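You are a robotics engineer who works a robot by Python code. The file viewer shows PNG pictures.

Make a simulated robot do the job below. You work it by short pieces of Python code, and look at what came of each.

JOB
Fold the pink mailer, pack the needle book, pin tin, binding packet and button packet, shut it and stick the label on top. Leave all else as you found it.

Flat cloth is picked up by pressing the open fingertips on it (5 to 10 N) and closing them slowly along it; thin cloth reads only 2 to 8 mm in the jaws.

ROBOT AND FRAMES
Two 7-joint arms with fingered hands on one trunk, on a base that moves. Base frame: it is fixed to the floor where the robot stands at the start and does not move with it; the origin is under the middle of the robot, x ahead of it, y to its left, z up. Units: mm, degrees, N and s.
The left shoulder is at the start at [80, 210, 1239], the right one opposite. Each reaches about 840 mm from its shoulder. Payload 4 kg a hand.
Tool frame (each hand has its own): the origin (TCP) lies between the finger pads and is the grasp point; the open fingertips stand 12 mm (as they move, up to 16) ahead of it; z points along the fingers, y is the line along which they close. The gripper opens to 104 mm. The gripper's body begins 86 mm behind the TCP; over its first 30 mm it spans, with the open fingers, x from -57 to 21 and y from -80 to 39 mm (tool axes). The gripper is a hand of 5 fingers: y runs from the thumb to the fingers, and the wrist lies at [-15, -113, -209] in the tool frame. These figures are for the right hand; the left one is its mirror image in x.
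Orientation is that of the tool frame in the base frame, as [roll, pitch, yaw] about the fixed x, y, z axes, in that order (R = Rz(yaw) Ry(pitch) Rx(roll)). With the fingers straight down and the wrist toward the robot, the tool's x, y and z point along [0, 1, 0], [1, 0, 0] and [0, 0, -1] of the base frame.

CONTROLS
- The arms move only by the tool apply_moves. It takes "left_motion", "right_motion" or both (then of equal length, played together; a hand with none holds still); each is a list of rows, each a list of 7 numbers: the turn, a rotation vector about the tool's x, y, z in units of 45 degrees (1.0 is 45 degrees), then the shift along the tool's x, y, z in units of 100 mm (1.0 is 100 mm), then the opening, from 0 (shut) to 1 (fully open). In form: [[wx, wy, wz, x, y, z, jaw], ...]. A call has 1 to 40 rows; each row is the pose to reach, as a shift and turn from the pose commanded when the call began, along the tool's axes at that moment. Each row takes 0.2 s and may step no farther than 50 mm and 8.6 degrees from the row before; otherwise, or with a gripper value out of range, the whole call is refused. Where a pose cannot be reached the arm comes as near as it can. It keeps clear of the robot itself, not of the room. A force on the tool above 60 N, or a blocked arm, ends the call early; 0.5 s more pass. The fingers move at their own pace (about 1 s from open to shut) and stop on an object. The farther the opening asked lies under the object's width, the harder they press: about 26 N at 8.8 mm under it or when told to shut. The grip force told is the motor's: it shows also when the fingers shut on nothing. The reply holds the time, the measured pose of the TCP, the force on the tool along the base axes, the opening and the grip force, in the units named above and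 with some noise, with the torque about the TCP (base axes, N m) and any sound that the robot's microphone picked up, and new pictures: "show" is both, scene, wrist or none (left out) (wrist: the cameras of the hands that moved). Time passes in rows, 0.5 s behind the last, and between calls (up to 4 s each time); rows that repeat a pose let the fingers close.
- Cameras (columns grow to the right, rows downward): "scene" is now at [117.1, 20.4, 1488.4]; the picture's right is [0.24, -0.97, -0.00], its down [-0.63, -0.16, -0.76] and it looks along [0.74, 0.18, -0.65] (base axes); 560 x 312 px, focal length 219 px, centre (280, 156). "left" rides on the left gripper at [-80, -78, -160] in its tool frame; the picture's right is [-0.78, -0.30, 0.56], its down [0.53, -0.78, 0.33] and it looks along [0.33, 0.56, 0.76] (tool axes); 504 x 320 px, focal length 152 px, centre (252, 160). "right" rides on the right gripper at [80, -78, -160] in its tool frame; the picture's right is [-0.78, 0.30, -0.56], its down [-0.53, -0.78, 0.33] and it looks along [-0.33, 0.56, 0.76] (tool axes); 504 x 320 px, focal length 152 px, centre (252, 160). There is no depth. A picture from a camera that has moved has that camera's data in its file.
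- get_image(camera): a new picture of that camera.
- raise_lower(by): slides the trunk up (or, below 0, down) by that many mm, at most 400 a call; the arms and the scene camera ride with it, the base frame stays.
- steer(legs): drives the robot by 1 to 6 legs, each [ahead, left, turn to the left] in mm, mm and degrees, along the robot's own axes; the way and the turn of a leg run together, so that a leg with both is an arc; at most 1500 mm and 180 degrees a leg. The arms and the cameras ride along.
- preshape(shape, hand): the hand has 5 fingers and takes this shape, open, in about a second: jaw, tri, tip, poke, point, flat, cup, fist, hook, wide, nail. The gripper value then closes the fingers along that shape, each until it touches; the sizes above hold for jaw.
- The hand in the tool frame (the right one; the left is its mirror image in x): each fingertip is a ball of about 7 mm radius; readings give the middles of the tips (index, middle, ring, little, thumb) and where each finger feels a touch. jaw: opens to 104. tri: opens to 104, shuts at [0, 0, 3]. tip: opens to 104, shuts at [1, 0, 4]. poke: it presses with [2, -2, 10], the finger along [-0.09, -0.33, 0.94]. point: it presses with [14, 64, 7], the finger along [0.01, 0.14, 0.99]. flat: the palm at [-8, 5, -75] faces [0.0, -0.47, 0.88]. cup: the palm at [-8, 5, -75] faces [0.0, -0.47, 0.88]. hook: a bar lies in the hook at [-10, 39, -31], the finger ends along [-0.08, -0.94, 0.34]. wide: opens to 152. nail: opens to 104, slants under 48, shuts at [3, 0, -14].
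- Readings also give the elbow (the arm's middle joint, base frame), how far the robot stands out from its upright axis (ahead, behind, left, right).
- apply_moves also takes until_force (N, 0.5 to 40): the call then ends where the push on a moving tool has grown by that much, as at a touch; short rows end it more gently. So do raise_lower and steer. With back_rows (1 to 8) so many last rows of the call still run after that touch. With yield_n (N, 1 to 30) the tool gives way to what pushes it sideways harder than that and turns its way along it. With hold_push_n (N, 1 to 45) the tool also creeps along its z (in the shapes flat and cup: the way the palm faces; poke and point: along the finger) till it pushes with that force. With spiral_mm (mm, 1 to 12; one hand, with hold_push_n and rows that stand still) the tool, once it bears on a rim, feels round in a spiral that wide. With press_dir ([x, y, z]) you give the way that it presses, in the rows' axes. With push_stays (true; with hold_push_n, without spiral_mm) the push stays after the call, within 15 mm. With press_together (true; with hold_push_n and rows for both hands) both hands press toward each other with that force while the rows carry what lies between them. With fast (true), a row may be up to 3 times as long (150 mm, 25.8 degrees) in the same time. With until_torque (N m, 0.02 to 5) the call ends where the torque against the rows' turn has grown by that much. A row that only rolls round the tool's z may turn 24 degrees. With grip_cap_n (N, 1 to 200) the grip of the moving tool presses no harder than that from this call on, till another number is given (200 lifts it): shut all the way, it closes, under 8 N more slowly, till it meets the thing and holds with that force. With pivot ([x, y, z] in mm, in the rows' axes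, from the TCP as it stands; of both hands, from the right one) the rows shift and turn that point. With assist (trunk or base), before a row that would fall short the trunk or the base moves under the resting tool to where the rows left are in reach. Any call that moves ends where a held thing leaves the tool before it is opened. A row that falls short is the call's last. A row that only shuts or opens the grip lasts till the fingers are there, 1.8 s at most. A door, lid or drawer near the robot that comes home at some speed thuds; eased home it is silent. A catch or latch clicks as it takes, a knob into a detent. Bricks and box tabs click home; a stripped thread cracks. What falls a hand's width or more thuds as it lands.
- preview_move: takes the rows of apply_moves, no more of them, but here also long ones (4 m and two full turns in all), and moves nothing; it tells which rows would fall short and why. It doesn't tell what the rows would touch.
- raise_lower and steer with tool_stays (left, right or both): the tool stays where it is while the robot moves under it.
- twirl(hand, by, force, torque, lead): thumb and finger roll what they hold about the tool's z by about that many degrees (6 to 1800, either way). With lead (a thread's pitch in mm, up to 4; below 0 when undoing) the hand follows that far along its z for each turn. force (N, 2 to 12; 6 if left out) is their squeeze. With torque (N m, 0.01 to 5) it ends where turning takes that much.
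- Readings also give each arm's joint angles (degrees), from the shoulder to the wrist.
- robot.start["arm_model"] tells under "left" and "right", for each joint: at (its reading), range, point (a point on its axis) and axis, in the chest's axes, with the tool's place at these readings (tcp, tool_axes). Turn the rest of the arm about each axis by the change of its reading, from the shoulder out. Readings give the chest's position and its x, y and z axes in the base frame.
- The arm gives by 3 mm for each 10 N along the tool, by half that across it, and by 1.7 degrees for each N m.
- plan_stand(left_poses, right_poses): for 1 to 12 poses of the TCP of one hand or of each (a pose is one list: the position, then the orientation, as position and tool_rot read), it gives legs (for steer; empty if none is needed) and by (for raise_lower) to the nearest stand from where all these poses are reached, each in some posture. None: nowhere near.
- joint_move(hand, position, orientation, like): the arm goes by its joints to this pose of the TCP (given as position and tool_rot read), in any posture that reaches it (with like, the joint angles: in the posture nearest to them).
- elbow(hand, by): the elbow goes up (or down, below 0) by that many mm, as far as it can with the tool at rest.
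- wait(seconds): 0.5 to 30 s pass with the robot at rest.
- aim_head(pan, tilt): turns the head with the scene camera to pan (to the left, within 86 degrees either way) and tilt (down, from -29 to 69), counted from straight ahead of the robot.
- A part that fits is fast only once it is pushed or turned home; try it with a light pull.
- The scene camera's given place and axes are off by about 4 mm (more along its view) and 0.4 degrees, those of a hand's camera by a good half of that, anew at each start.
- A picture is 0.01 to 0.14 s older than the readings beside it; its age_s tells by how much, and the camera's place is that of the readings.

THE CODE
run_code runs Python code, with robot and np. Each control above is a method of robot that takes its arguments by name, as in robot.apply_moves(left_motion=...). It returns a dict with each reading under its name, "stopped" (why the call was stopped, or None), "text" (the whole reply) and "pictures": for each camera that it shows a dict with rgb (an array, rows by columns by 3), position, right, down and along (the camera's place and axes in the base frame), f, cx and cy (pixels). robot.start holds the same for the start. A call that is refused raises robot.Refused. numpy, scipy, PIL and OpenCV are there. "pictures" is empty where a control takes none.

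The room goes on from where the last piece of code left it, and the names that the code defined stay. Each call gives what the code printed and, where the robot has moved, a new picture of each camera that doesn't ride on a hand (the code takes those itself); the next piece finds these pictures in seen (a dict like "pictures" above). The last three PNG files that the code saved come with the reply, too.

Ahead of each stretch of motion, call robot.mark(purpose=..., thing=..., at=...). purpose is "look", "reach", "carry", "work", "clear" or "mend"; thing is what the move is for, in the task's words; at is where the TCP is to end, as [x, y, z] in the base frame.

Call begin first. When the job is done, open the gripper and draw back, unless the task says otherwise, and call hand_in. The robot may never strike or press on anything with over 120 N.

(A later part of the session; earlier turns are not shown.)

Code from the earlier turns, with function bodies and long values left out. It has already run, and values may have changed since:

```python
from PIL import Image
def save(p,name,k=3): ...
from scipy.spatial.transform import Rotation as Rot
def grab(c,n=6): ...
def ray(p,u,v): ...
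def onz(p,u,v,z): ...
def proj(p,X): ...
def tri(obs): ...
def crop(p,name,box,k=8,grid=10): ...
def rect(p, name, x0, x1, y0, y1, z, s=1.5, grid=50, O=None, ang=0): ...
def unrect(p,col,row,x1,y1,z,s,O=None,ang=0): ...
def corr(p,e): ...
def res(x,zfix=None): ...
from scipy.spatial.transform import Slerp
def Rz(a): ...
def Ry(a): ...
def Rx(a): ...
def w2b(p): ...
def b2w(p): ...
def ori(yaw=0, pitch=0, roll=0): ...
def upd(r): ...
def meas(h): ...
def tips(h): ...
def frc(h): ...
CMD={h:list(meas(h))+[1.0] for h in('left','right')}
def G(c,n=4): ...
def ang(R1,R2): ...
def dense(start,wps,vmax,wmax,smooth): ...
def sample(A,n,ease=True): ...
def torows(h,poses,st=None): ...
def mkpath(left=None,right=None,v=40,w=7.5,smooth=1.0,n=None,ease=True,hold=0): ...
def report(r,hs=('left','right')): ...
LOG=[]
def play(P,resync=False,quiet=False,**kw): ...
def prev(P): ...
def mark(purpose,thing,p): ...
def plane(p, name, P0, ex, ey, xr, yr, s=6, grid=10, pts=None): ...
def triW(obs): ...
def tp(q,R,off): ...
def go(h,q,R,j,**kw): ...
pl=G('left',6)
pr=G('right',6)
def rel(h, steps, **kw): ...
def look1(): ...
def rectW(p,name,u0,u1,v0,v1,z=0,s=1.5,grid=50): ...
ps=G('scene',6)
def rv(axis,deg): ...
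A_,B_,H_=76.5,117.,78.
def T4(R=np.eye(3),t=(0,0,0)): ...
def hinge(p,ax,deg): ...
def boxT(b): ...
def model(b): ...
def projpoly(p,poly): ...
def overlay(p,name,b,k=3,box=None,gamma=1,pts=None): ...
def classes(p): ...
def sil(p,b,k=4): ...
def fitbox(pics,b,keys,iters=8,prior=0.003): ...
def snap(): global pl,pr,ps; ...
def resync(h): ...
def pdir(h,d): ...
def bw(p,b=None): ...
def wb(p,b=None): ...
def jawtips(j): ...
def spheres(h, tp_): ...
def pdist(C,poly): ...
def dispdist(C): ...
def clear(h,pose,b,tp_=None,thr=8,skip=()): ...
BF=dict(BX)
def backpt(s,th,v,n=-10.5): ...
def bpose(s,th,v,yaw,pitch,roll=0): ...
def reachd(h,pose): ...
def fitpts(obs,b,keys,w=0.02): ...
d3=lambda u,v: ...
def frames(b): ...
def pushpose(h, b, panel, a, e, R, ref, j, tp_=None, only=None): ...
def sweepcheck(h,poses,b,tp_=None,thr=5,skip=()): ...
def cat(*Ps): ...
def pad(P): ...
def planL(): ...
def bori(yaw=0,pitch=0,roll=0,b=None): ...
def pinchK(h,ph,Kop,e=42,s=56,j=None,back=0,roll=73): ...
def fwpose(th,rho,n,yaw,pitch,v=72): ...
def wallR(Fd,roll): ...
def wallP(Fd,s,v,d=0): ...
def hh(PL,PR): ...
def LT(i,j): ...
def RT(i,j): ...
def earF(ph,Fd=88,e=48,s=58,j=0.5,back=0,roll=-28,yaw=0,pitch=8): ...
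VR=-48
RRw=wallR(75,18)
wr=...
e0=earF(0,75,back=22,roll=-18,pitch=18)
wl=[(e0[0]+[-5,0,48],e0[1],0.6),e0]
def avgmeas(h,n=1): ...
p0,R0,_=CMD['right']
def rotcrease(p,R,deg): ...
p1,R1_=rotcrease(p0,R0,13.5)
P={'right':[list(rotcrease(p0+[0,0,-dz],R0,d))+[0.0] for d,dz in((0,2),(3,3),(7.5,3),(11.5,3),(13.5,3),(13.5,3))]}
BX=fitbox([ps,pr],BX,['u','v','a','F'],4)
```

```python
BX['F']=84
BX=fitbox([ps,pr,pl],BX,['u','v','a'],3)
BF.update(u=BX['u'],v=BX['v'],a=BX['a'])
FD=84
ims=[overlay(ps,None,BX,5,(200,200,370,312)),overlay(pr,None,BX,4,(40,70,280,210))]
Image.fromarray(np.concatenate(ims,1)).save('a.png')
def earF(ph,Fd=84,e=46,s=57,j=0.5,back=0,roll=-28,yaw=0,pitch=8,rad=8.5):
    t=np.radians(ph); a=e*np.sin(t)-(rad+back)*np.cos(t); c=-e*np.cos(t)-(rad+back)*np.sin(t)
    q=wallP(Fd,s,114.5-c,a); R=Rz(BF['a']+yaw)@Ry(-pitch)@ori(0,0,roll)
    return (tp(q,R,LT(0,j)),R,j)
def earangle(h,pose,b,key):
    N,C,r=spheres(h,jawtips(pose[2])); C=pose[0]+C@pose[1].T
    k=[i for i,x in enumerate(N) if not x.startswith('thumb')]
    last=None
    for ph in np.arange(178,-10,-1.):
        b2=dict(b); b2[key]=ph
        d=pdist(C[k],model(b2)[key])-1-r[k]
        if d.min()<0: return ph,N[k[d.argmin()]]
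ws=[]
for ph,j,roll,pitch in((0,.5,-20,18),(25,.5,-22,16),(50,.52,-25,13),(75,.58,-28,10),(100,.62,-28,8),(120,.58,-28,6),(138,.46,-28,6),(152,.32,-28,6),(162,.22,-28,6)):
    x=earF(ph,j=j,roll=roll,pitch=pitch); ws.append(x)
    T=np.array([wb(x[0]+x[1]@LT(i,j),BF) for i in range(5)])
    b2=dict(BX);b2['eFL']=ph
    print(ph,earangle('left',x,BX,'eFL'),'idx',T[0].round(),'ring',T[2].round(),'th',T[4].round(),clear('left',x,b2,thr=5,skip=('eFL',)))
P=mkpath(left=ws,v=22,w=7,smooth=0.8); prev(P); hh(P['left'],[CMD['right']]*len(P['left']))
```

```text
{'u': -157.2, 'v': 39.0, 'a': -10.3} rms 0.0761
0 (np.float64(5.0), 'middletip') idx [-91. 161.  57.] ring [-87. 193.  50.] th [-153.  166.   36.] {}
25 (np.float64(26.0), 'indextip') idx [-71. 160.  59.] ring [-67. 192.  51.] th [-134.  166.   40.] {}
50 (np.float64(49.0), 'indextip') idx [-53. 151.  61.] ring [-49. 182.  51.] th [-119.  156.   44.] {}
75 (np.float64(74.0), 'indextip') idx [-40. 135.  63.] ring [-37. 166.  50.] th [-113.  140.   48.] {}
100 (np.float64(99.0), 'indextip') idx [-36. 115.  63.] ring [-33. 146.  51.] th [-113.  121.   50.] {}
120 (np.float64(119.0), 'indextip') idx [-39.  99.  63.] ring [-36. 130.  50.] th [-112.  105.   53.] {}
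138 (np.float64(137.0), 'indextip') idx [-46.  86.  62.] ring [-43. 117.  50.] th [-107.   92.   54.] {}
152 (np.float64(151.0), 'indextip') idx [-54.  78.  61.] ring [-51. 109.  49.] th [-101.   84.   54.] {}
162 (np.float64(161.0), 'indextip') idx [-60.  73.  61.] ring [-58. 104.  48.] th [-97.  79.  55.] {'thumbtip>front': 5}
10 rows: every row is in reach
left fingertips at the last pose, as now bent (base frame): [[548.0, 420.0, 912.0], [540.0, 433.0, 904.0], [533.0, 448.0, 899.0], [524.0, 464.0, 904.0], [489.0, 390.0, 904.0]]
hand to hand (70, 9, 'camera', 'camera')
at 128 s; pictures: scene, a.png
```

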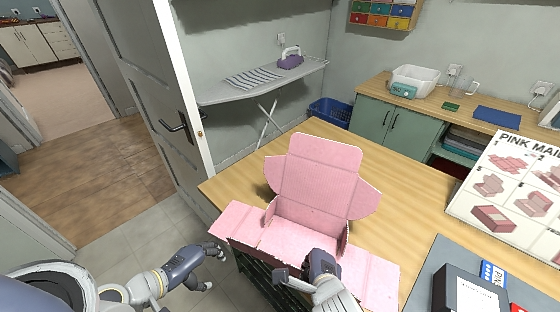

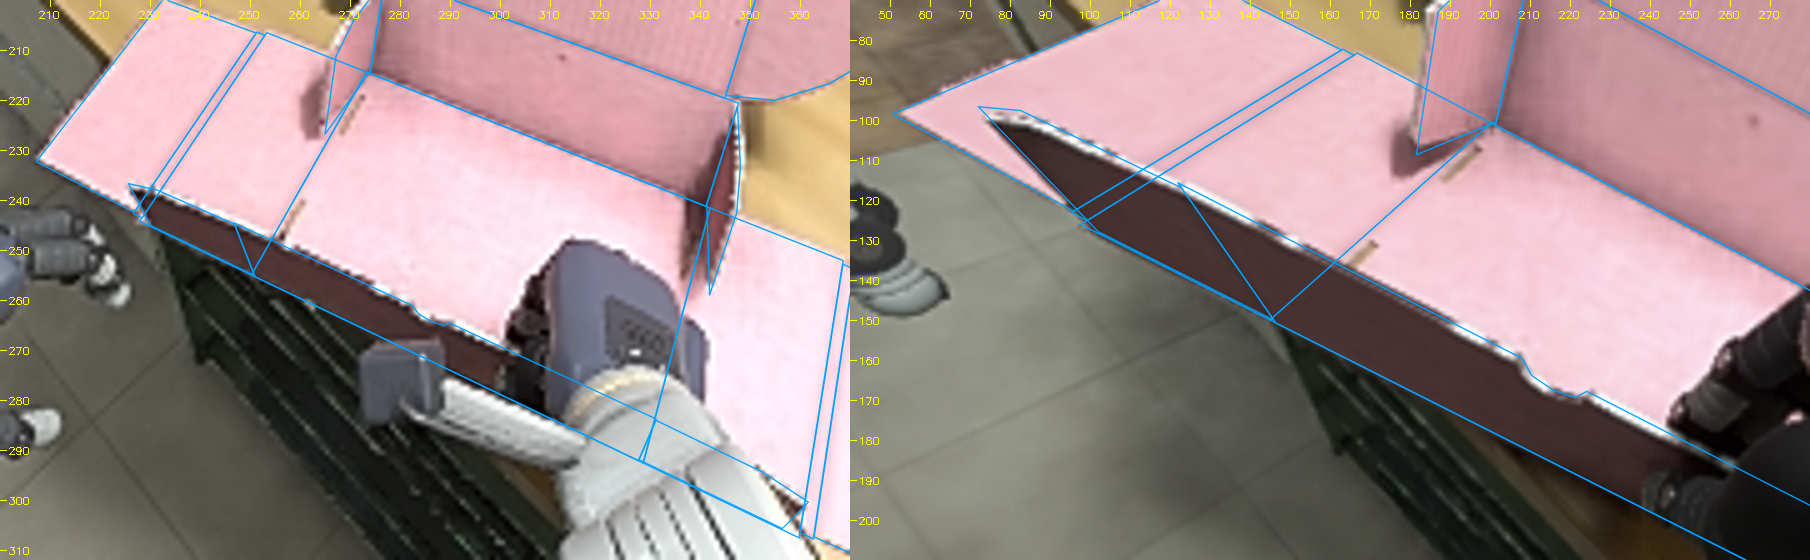

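```python
xe=earF(170,j=0.075,roll=-28,pitch=6,rad=7)
print(np.array([wb(xe[0]+xe[1]@LT(i,xe[2]),BF) for i in range(5)]).round())
mark('work','pink mailer: front left ear',xe[0])
P=mkpath(left=ws+[xe],v=22,w=7,smooth=0.8,hold=1)
r=play(P,grip_cap_n=8)
snap()
print(np.array([wb(t,BF) for t in tips('left')]).round(1))
BX['eFL']=168
BX=fitbox([ps,pr],BX,['u','v','a','F','eFL'],3)
overlay(ps,'a.png',BX,5,(170,110,430,312),pts=list(tips('left'))+list(tips('right')))
overlay(pl,'b.png',BX,3)
overlay(pr,'c.png',BX,3)
```

```text
[[-68.  70.  60.]
 [-67.  85.  52.]
 [-65. 101.  48.]
 [-64. 121.  52.]
 [-90.  76.  55.]]
t 130.7 stopped: None
  left p [-221.3  128.4   59.5] err [-0.7 -0.9 -1.3] aerr 0.3 F [ 1.5 -0.3  0.2] T [-0.02  0.03  0.03] w 30.2 g 7.6 q [-10. -14.  27. 123.  45. -78. -12.] elb [-600.  199.  102.]
  right p [-241.7    8.1   50.7] err [0.6 2.  3.2] aerr 0.3 F [-2.2 -0.8 12.3] T [-0.06 -0.02  0.2 ] w 0.1 g 26.0 q [-14.  -6. -34. 121. -25. -78.  56.] elb [-551. -251.   95.]
  > left_touch: [-, [9.1, 15.0, 5.2], -, -, -]
  > right_still pressing with: 12
  > right_touch: [[7.0, 0.7, 2.6], [-10.9, 0.5, 3.8], [-27.7, -0.6, -0.5], [-42.0, -3.3, -11.1], [0.2, -2.2, 1.7]]
  > left joints allow a turn about the tool's z of: [60.0, -70.0]
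[[-49.6  69.8  60.9]
 [-57.6  84.3  51. ]
 [-54.5 101.6  47.5]
 [-53.1 119.5  51.9]
 [-92.   74.9  56.2]]
{'u': -156.8, 'v': 40.2, 'a': -10.4, 'F': 84.0, 'eFL': 168.0} rms 0.0874
at 131 s; pictures: scene, a.png, b.png, c.png
```

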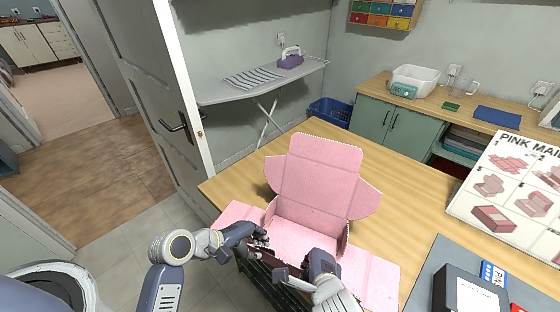

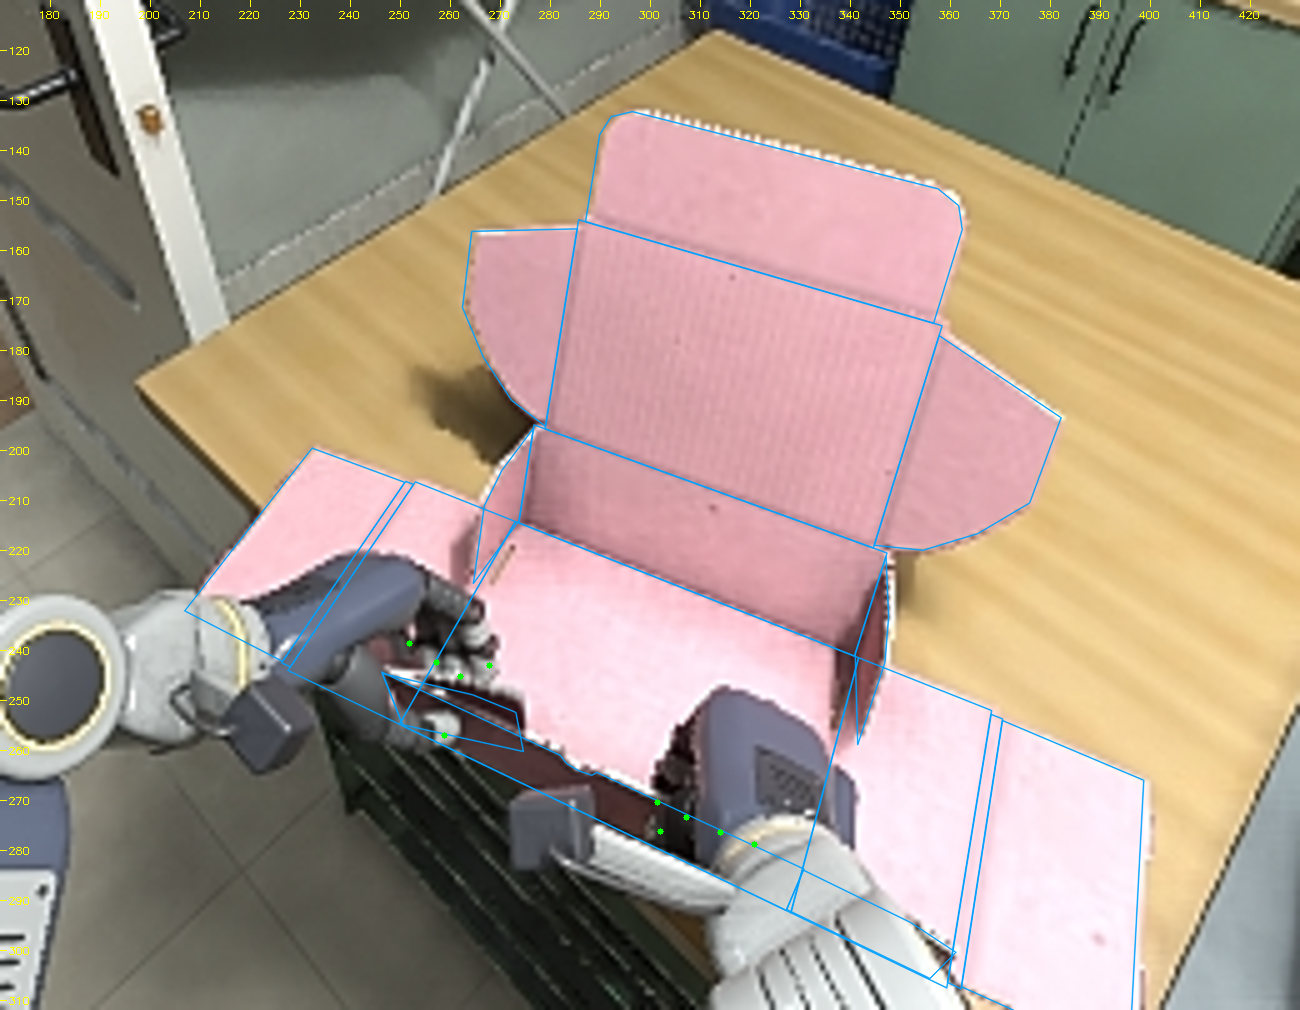

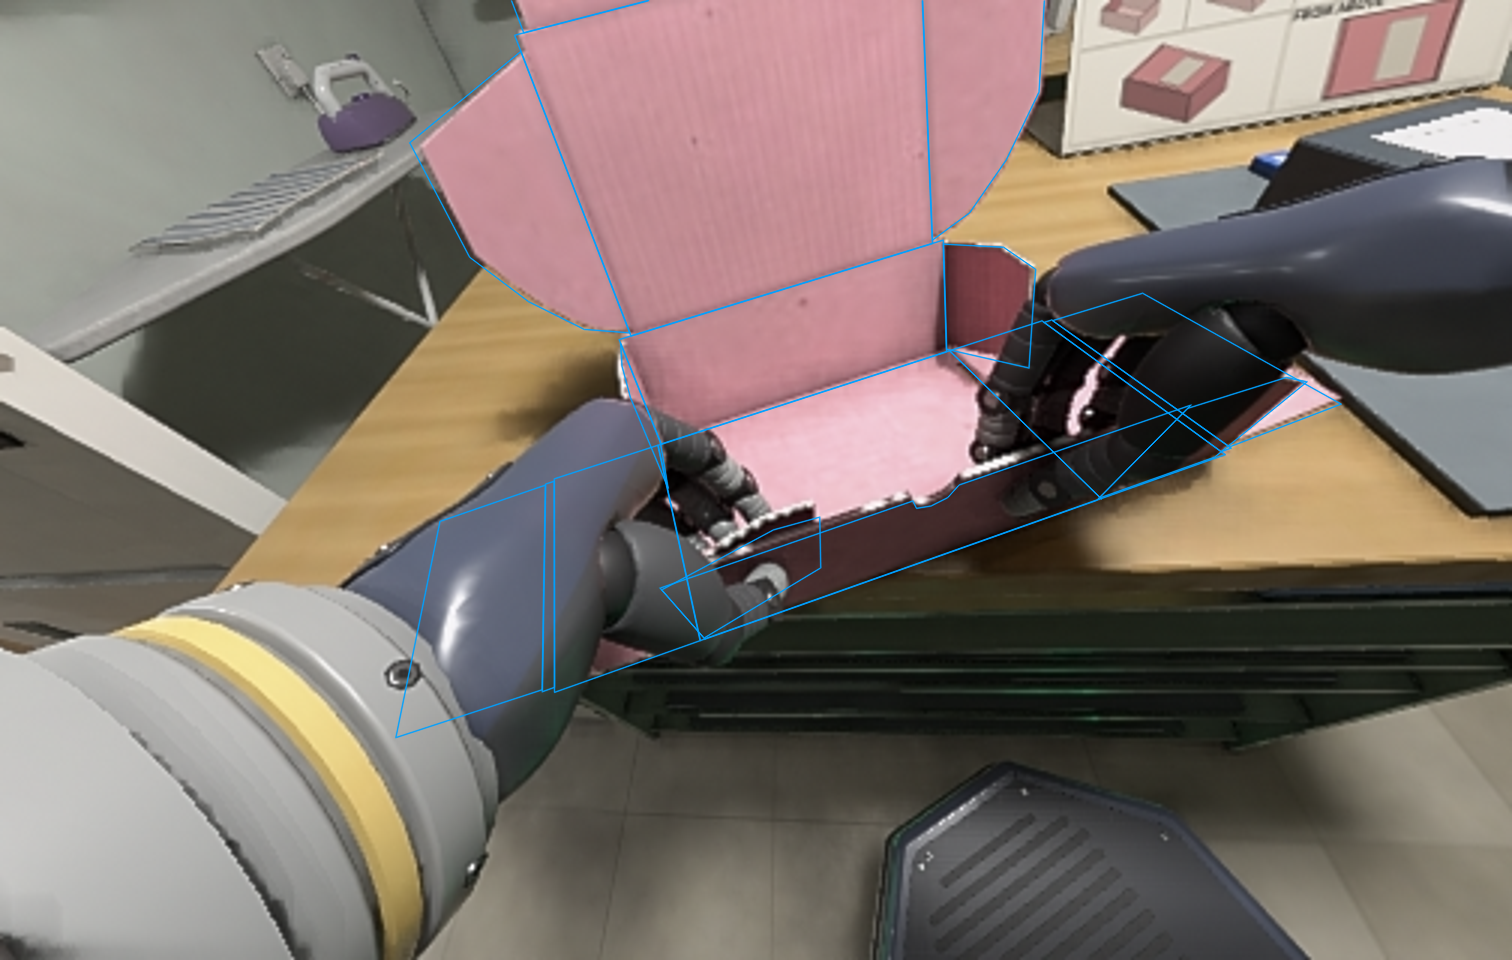

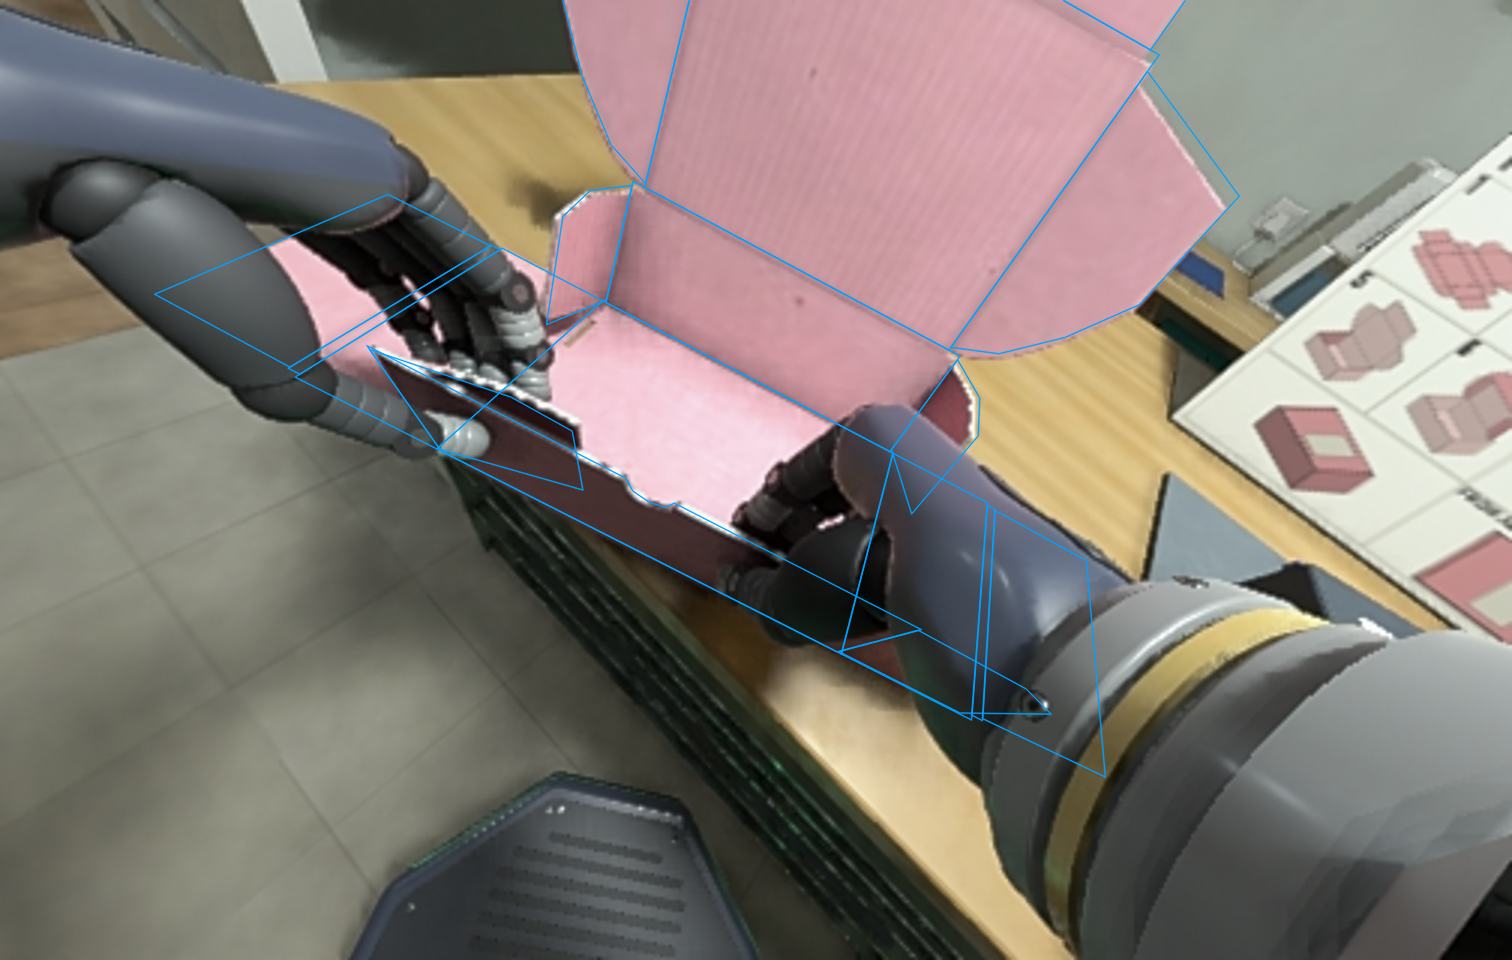

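```python
snap()
print(np.array([wb(t,BF) for t in tips('left')]).round(1))
ims=[]
for ph in(154,160,166):
    b=dict(BX);b['eFL']=ph
    ims.append(np.concatenate([overlay(pl,None,b,7,(215,150,295,205)),overlay(pr,None,b,7,(120,105,200,160)),overlay(ps,None,b,11,(240,230,290,265))],1))
Image.fromarray(np.concatenate(ims,0)).save('a.png')
r=robot.wait(0.5) if False else None
print(LOG[-1][:1500])
```

```text
[[-49.6  69.8  60.9]
 [-57.6  84.3  51. ]
 [-54.5 101.6  47.5]
 [-53.1 119.5  51.9]
 [-92.   74.9  56.2]]
time: 130.7
left_position: [517.8, 406.1, 909.5]
left_tool_rot: [173.3, 27.6, 119.4]
left_force: [1.3, 0.8, 0.2]
left_torque: [-0.03, 0.01, 0.03]
left_width: 30.2
left_grasp_force: 7.6
left_shape: jaw
left_fingertips: [[-5.9, 29.6, 3.3], [11.1, 20.6, 4.5], [28.2, 23.4, -0.2], [42.1, 25.2, -12.3], [-1.2, -13.1, 1.1]]
left_touch: [-, [9.1, 15.0, 5.2], -, -, -]
left_joint angles: [-10.5, -14.0, 26.8, 123.3, 45.4, -78.0, -12.5]
left_elbow: [191.9, 200.7, 952.5]
right_position: [584.6, 303.9, 900.7]
right_tool_rot: [178.0, -18.6, 127.1]
right_force: [-1.1, -2.1, 12.3]
right_still pressing with: 12
right_torque: [-0.03, -0.05, 0.2]
right_width: 0.1
right_grasp_force: 26.0
right_shape: jaw
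right_fingertips: [[5.9, 4.6, 3.6], [-11.0, 5.0, 4.4], [-28.6, 4.5, 0.0], [-42.6, 2.7, -11.9], [0.6, -7.6, 3.2]]
right_touch: [[7.0, 0.7, 2.6], [-10.9, 0.5, 3.8], [-27.7, -0.6, -0.5], [-42.0, -3.3, -11.1], [0.2, -2.2, 1.7]]
right_joint angles: [-14.4, -6.0, -34.2, 120.9, -24.8, -78.5, 56.5]
right_elbow: [533.5, -96.2, 944.6]
left joints allow a turn about the tool's z of: [60.0, -70.0]
trunk travel left (down, up): [-614.0, 226.0]
robot x, y, heading: [348.9, 52.5, 43.0]
stands out: [427.0, 270.0, 335.0, 307.0]
chest position: [349.3, 50.4, 1237.3]
chest axes: [[0.7312, 0.6822, -0.0001], [-0.6822, 0.7312, -0.0002], [0.0, 0.0002, 1.0]]
head pan, tilt: [14.0, 40.2]
at 131 s; pictures: a.png
```

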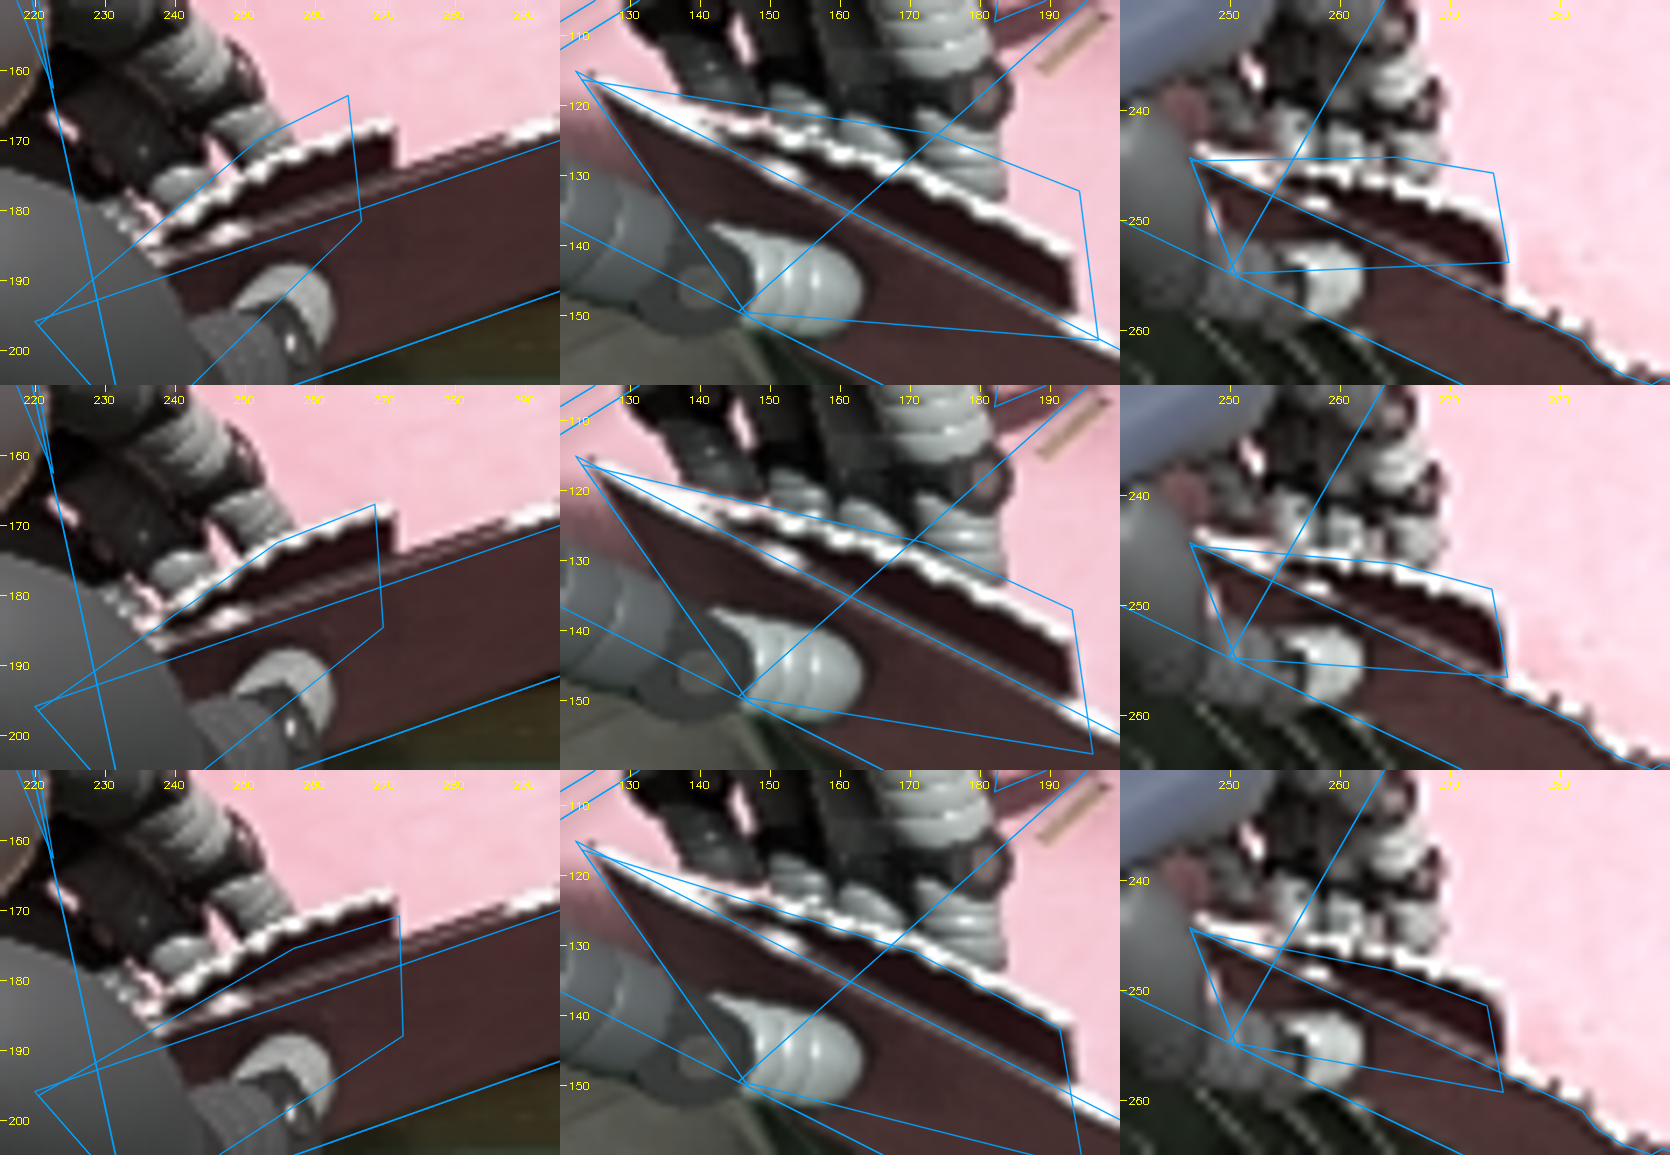

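```python
p0,R0,_=CMD['left']
r=play({'left':[[p0+Rz(BF['a'])@np.array([-2,0,0.]),R0,0.0]]},grip_cap_n=15)
snap()
print(np.array([wb(t,BF) for t in tips('left')]).round(1))
ims=[]
for ph in(166,172):
    b=dict(BX);b['eFL']=ph
    ims.append(np.concatenate([overlay(pl,None,b,7,(215,150,295,205)),overlay(pr,None,b,7,(120,105,200,160)),overlay(ps,None,b,11,(240,230,290,265))],1))
Image.fromarray(np.concatenate(ims,0)).save('a.png')
```

```text
t 131.9 stopped: stopped in row 1 (left hand): the held thing left the tool; the commanded pose is now the measured one
  left p [-221.8  128.4   59.4] err [-0.3  0.1  0.3] aerr 0.0 F [-2.3  0.3  1.1] T [ 0.03  0.02 -0.03] w 18.9 g 9.6 q [-10. -14.  27. 123.  46. -78. -13.] elb [-600.  199.  102.]
  right p [-241.4    6.9   51. ] err [0.9 0.9 3.5] aerr 0.1 F [-0.2 -1.1 11.8] T [-0.08 -0.04  0.17] w 0.1 g 25.7 q [-14.  -6. -34. 121. -25. -78.  56.] elb [-551. -251.   95.]
  > left_touch: [-, [10.3, 8.2, 3.8], -, -, [-1.0, 0.3, 0.5]]
  > right_still pressing with: 12
  > right_touch: [[7.1, 1.0, 2.7], [-11.1, 0.1, 3.7], [-28.7, -1.2, -0.1], [-42.4, -2.5, -11.6], [-0.4, -1.2, 1.3]]
  > left joints allow a turn about the tool's z of: [60.0, -70.0]
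  > stopped in row 1 (left hand): the held thing left the tool; the commanded pose is now the measured one
[[-59.1  69.4  60.6]
 [-65.7  85.   50.3]
 [-62.4 100.9  46.3]
 [-60.2 118.9  50.6]
 [-85.2  75.2  57.3]]
at 132 s; pictures: scene, a.png
```

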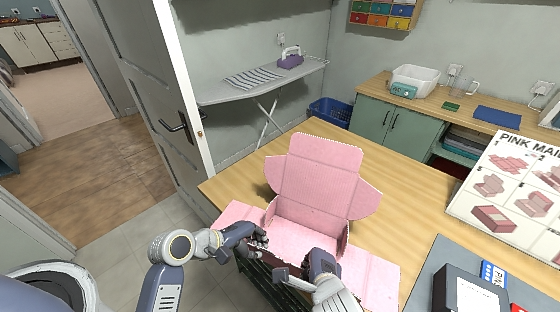

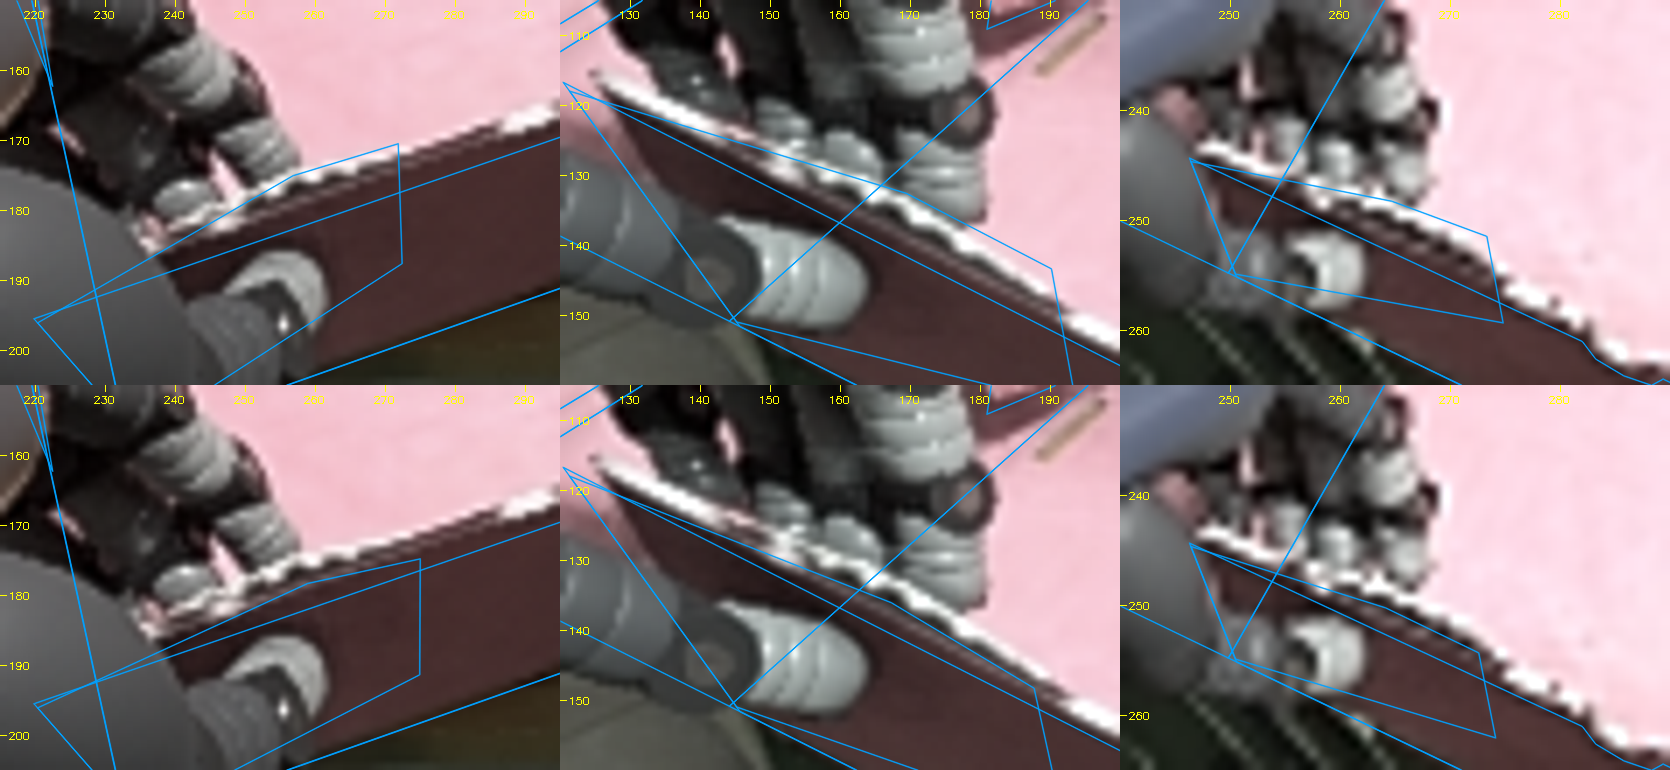

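```python
BX['eFL']=173; BX=fitbox([ps,pr],BX,['u','v','a'],2); BF.update(u=BX['u'],v=BX['v'],a=BX['a'])
def sidepose(h,al,th,yaw,pitch,a,e,j,roll=0,b0=None,only=None):
    n='L' if h=='left' else 'R'
    b=dict(b0 or BX); b['o'+n]=al; b['s'+n]=th/2; b['i'+n]=th/2; b['eF'+n]=90; b['eK'+n]=90
    R=bori(yaw,pitch,roll); ref=(LT if h=='left' else RT)(1,j)
    return pushpose(h,b,'i'+n,a,e,R,ref,j,only=only),b
JW=0.8
plan=[(0,0,-45,62,-40,52),(15,0,-50,58,-38,52),(35,0,-60,52,-32,52),(55,0,-72,46,-22,52),(75,0,-84,42,-12,52),(90,0,-90,40,-5,52),
      (91,20,-90,38,0,52),(91,45,-90,34,0,52),(91,70,-90,28,0,51),(91,95,-90,22,0,50),(90,120,-90,14,0,49),(90,140,-90,6,0,48),(90,155,-90,0,0,47)]
W2=[]
for al,th,yaw,pitch,a,e in plan:
    x,b=sidepose('left',al,th,yaw,pitch,a,e,JW); W2.append(x)
    T=np.array([wb(x[0]+x[1]@LT(i,JW),BF) for i in range(5)])
    print(al,th,'mid',T[1].round(),'th',T[4].round(),'reach %.0f'%reachd('left',x),clear('left',x,b,thr=3))
hh(W2,[CMD['right']]*len(W2))
```

```text
{'u': -155.4, 'v': 39.8, 'a': -10.5} rms 0.0869
0 0 mid [-40. 254. -34.] th [ -81.  280. -120.] reach 605 {'middle>iL': 0}
15 0 mid [-38. 256.   9.] th [-81. 290. -72.] reach 577 {'index>iL': 2, 'middle>iL': 0}
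35 0 mid [-32. 240.  63.] th [-72. 287. -12.] reach 546 {'index>iL': 0, 'middle>iL': 0}
55 0 mid [-22. 205. 106.] th [-54. 267.  37.] reach 527 {'index>iL': 0, 'indextip>iL': 0, 'middle>iL': 1, 'middletip>iL': 1}
75 0 mid [-12. 161. 130.] th [-31. 233.  66.] reach 522 {'indextip>iL': 0, 'middletip>iL': 0}
90 0 mid [ -5. 125. 137.] th [-16. 200.  76.] reach 517 {'indextip>iL': 1, 'middletip>iL': 0, 'ringtip>iL': 1}
91 20 mid [ -0. 103. 136.] th [-11. 181.  78.] reach 505 {'indextip>iL': 1, 'middletip>iL': 0, 'ringtip>iL': 3}
91 45 mid [  0.  81. 126.] th [-11. 163.  73.] reach 487 {'indextip>iL': 1, 'middletip>iL': 0}
91 70 mid [  0.  66. 107.] th [-11. 153.  63.] reach 472 {'indextip>iL': 0, 'middletip>iL': 0}
91 95 mid [ 0. 60. 86.] th [-11. 151.  51.] reach 462 {'indextip>iL': 0, 'middletip>iL': 0}
90 120 mid [-0. 65. 64.] th [-11. 160.  42.] reach 452 {'indextip>iL': 0, 'middletip>iL': 0}
90 140 mid [ 0. 74. 49.] th [-11. 171.  41.] reach 441 {'indextip>iL': 0, 'middletip>iL': 0}
90 155 mid [ 0. 84. 41.] th [-11. 181.  42.] reach 434 {'indextip>iL': 0, 'middletip>iL': 0, 'ringtip>iL': 3}
hand to hand (103, 9, 'indextip', 'index')
at 132 s; pictures: none, as the robot has not moved
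```

```python
plan[0]=(0,0,-30,54,-46,56); plan[1]=(15,0,-40,54,-42,55); plan[2]=(35,0,-55,51,-34,53)
W2=[]
for al,th,yaw,pitch,a,e in plan[:4]:
    x,b=sidepose('left',al,th,yaw,pitch,a,e,JW); W2.append(x)
    T=np.array([wb(x[0]+x[1]@LT(i,JW),BF) for i in range(5)])
    print(al,th,'idx',T[0].round(),'mid',T[1].round(),'ring',T[2].round(),'th',T[4].round(),'reach %.0f'%reachd('left',x),clear('left',x,b,thr=3))
def at(h,q,R,j,i=1): return (tp(bw(q,BF),R,(LT if h=='left' else RT)(i,j)),R,j)
x0=W2[0]; xs=(x0[0]+[0,0,-7],x0[1],JW)
back=[earF(150,j=.36,pitch=6),earF(122,j=.6,pitch=6),earF(95,j=.7,pitch=9),earF(70,j=.75,pitch=14,roll=-24),
      at('left',[-75,200,42],bori(-12,30,-12),JW),at('left',[-112,240,2],bori(-24,46,-3),JW),at('left',[-98,258,-40],bori(-30,54),JW),xs]
P=mkpath(left=back,v=30,w=7.5,smooth=0.9)
b=dict(BX);b['eFL']=92
sweepcheck('left',P['left'],b,thr=8,skip=('eFL',)); prev(P); print(reachd('left',xs))
for x in P['left']: print(wb(x[0]+x[1]@LT(0,x[2]),BF).round(),round(x[2],2),earangle('left',x,BX,'eFL'))
```

```text
0 0 idx [-55. 244. -39.] mid [-46. 258. -39.] ring [-40. 274. -35.] th [-102.  278. -116.] reach 540 {'middle>iL': 0}
15 0 idx [-54. 248.   7.] mid [-42. 260.   7.] ring [-33. 275.  10.] th [-94. 289. -71.] reach 537 {'index>iL': 3, 'middle>iL': 0}
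35 0 idx [-49. 233.  62.] mid [-34. 242.  62.] ring [-22. 253.  66.] th [-79. 287. -12.] reach 529 {'index>iL': 0, 'middle>iL': 1}
55 0 idx [-39. 201. 106.] mid [-22. 205. 106.] ring [ -7. 212. 109.] th [-54. 267.  37.] reach 527 {'index>iL': 0, 'indextip>iL': 0, 'middle>iL': 1, 'middletip>iL': 1}
left 15 rows; near: {'indextip>front': (7, 0), 'middletip>front': (7, 0), 'ringtip>front': (8, 0), 'thumbtip>front': (1, 0), 'middle>iL': (6, 14)}
15 rows: every row is in reach
left fingertips at the last pose, as now bent (base frame): [[433.0, 562.0, 785.0], [428.0, 579.0, 779.0], [427.0, 596.0, 783.0], [418.0, 610.0, 792.0], [415.0, 567.0, 765.0]]
545.302154473898
[-68.  71.  59.] 0.11 (np.float64(171.0), 'indextip')
[-55.  78.  61.] 0.32 (np.float64(152.0), 'indextip')
[-42.  94.  62.] 0.54 (np.float64(127.0), 'indextip')
[-38. 118.  63.] 0.69 (np.float64(95.0), 'indextip')
[-44. 139.  61.] 0.75 (np.float64(67.0), 'indextip')
[-57. 157.  56.] 0.77 (np.float64(39.0), 'indextip')
[-72. 175.  49.] 0.79 (np.float64(16.0), 'indextip')
[-86. 191.  39.] 0.8 (np.float64(1.0), 'indextip')
[-99. 204.  25.] 0.8 None
[-113.  218.   10.] 0.8 None
[-116.  230.   -8.] 0.8 None
[-110.  239.  -29.] 0.8 None
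[-93. 244. -42.] 0.8 None
[-68. 244. -44.] 0.8 None
[-55. 244. -46.] 0.8 None
at 132 s; pictures: scene
```

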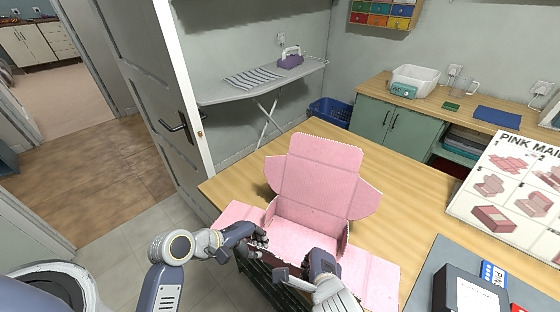

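```python
mark('reach','pink mailer: left side wall',xs[0])
r=play(P,grip_cap_n=200)
snap()
print(np.array([wb(t,BF) for t in tips('left')]).round(1))
BX['eFL']=92
BX=fitbox([ps,pr],BX,['u','v','a','F','eFL'],3)
overlay(ps,'a.png',BX,5,(170,110,430,312),pts=list(tips('left'))+list(tips('right')))
overlay(pl,'b.png',BX,3)
overlay(pr,'c.png',BX,3)
```

```text
t 135.6 stopped: None
  left p [-185.9  314.3  -81.4] err [-1.2  0.2 -0.4] aerr 0.3 F [-1.1  0.4 -0.4] T [ 0.02 -0.02  0.01] w 83.6 g 0.1 q [  35.   19.   47.   42.   62. -109. -125.] elb [-433.  226.  100.]
  right p [-241.5    7.2   50.8] err [0.7 1.2 3.3] aerr 0.2 F [-1.4 -2.2 12.2] T [-0.05 -0.04  0.21] w 0.1 g 26.4 q [-14.  -6. -34. 121. -25. -78.  56.] elb [-551. -250.   93.]
  > right_still pressing with: 12
  > right_touch: [[6.9, 1.0, 3.0], [-11.8, -0.3, 3.4], [-27.8, -1.5, 0.3], [-41.8, -2.5, -11.6], [1.1, -2.5, 2.4]]
  > left joints allow a turn about the tool's z of: [60.0, -90.0]
[[ -55.4  243.   -45.2]
 [ -47.   257.6  -45.6]
 [ -41.9  273.9  -43.6]
 [ -44.6  292.6  -33.9]
 [-102.7  278.2 -125. ]]
{'u': -156.2, 'v': 40.5, 'a': -10.6, 'F': 84.0, 'eFL': 92.0} rms 0.0876
at 136 s; pictures: scene, a.png, b.png, c.png
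```

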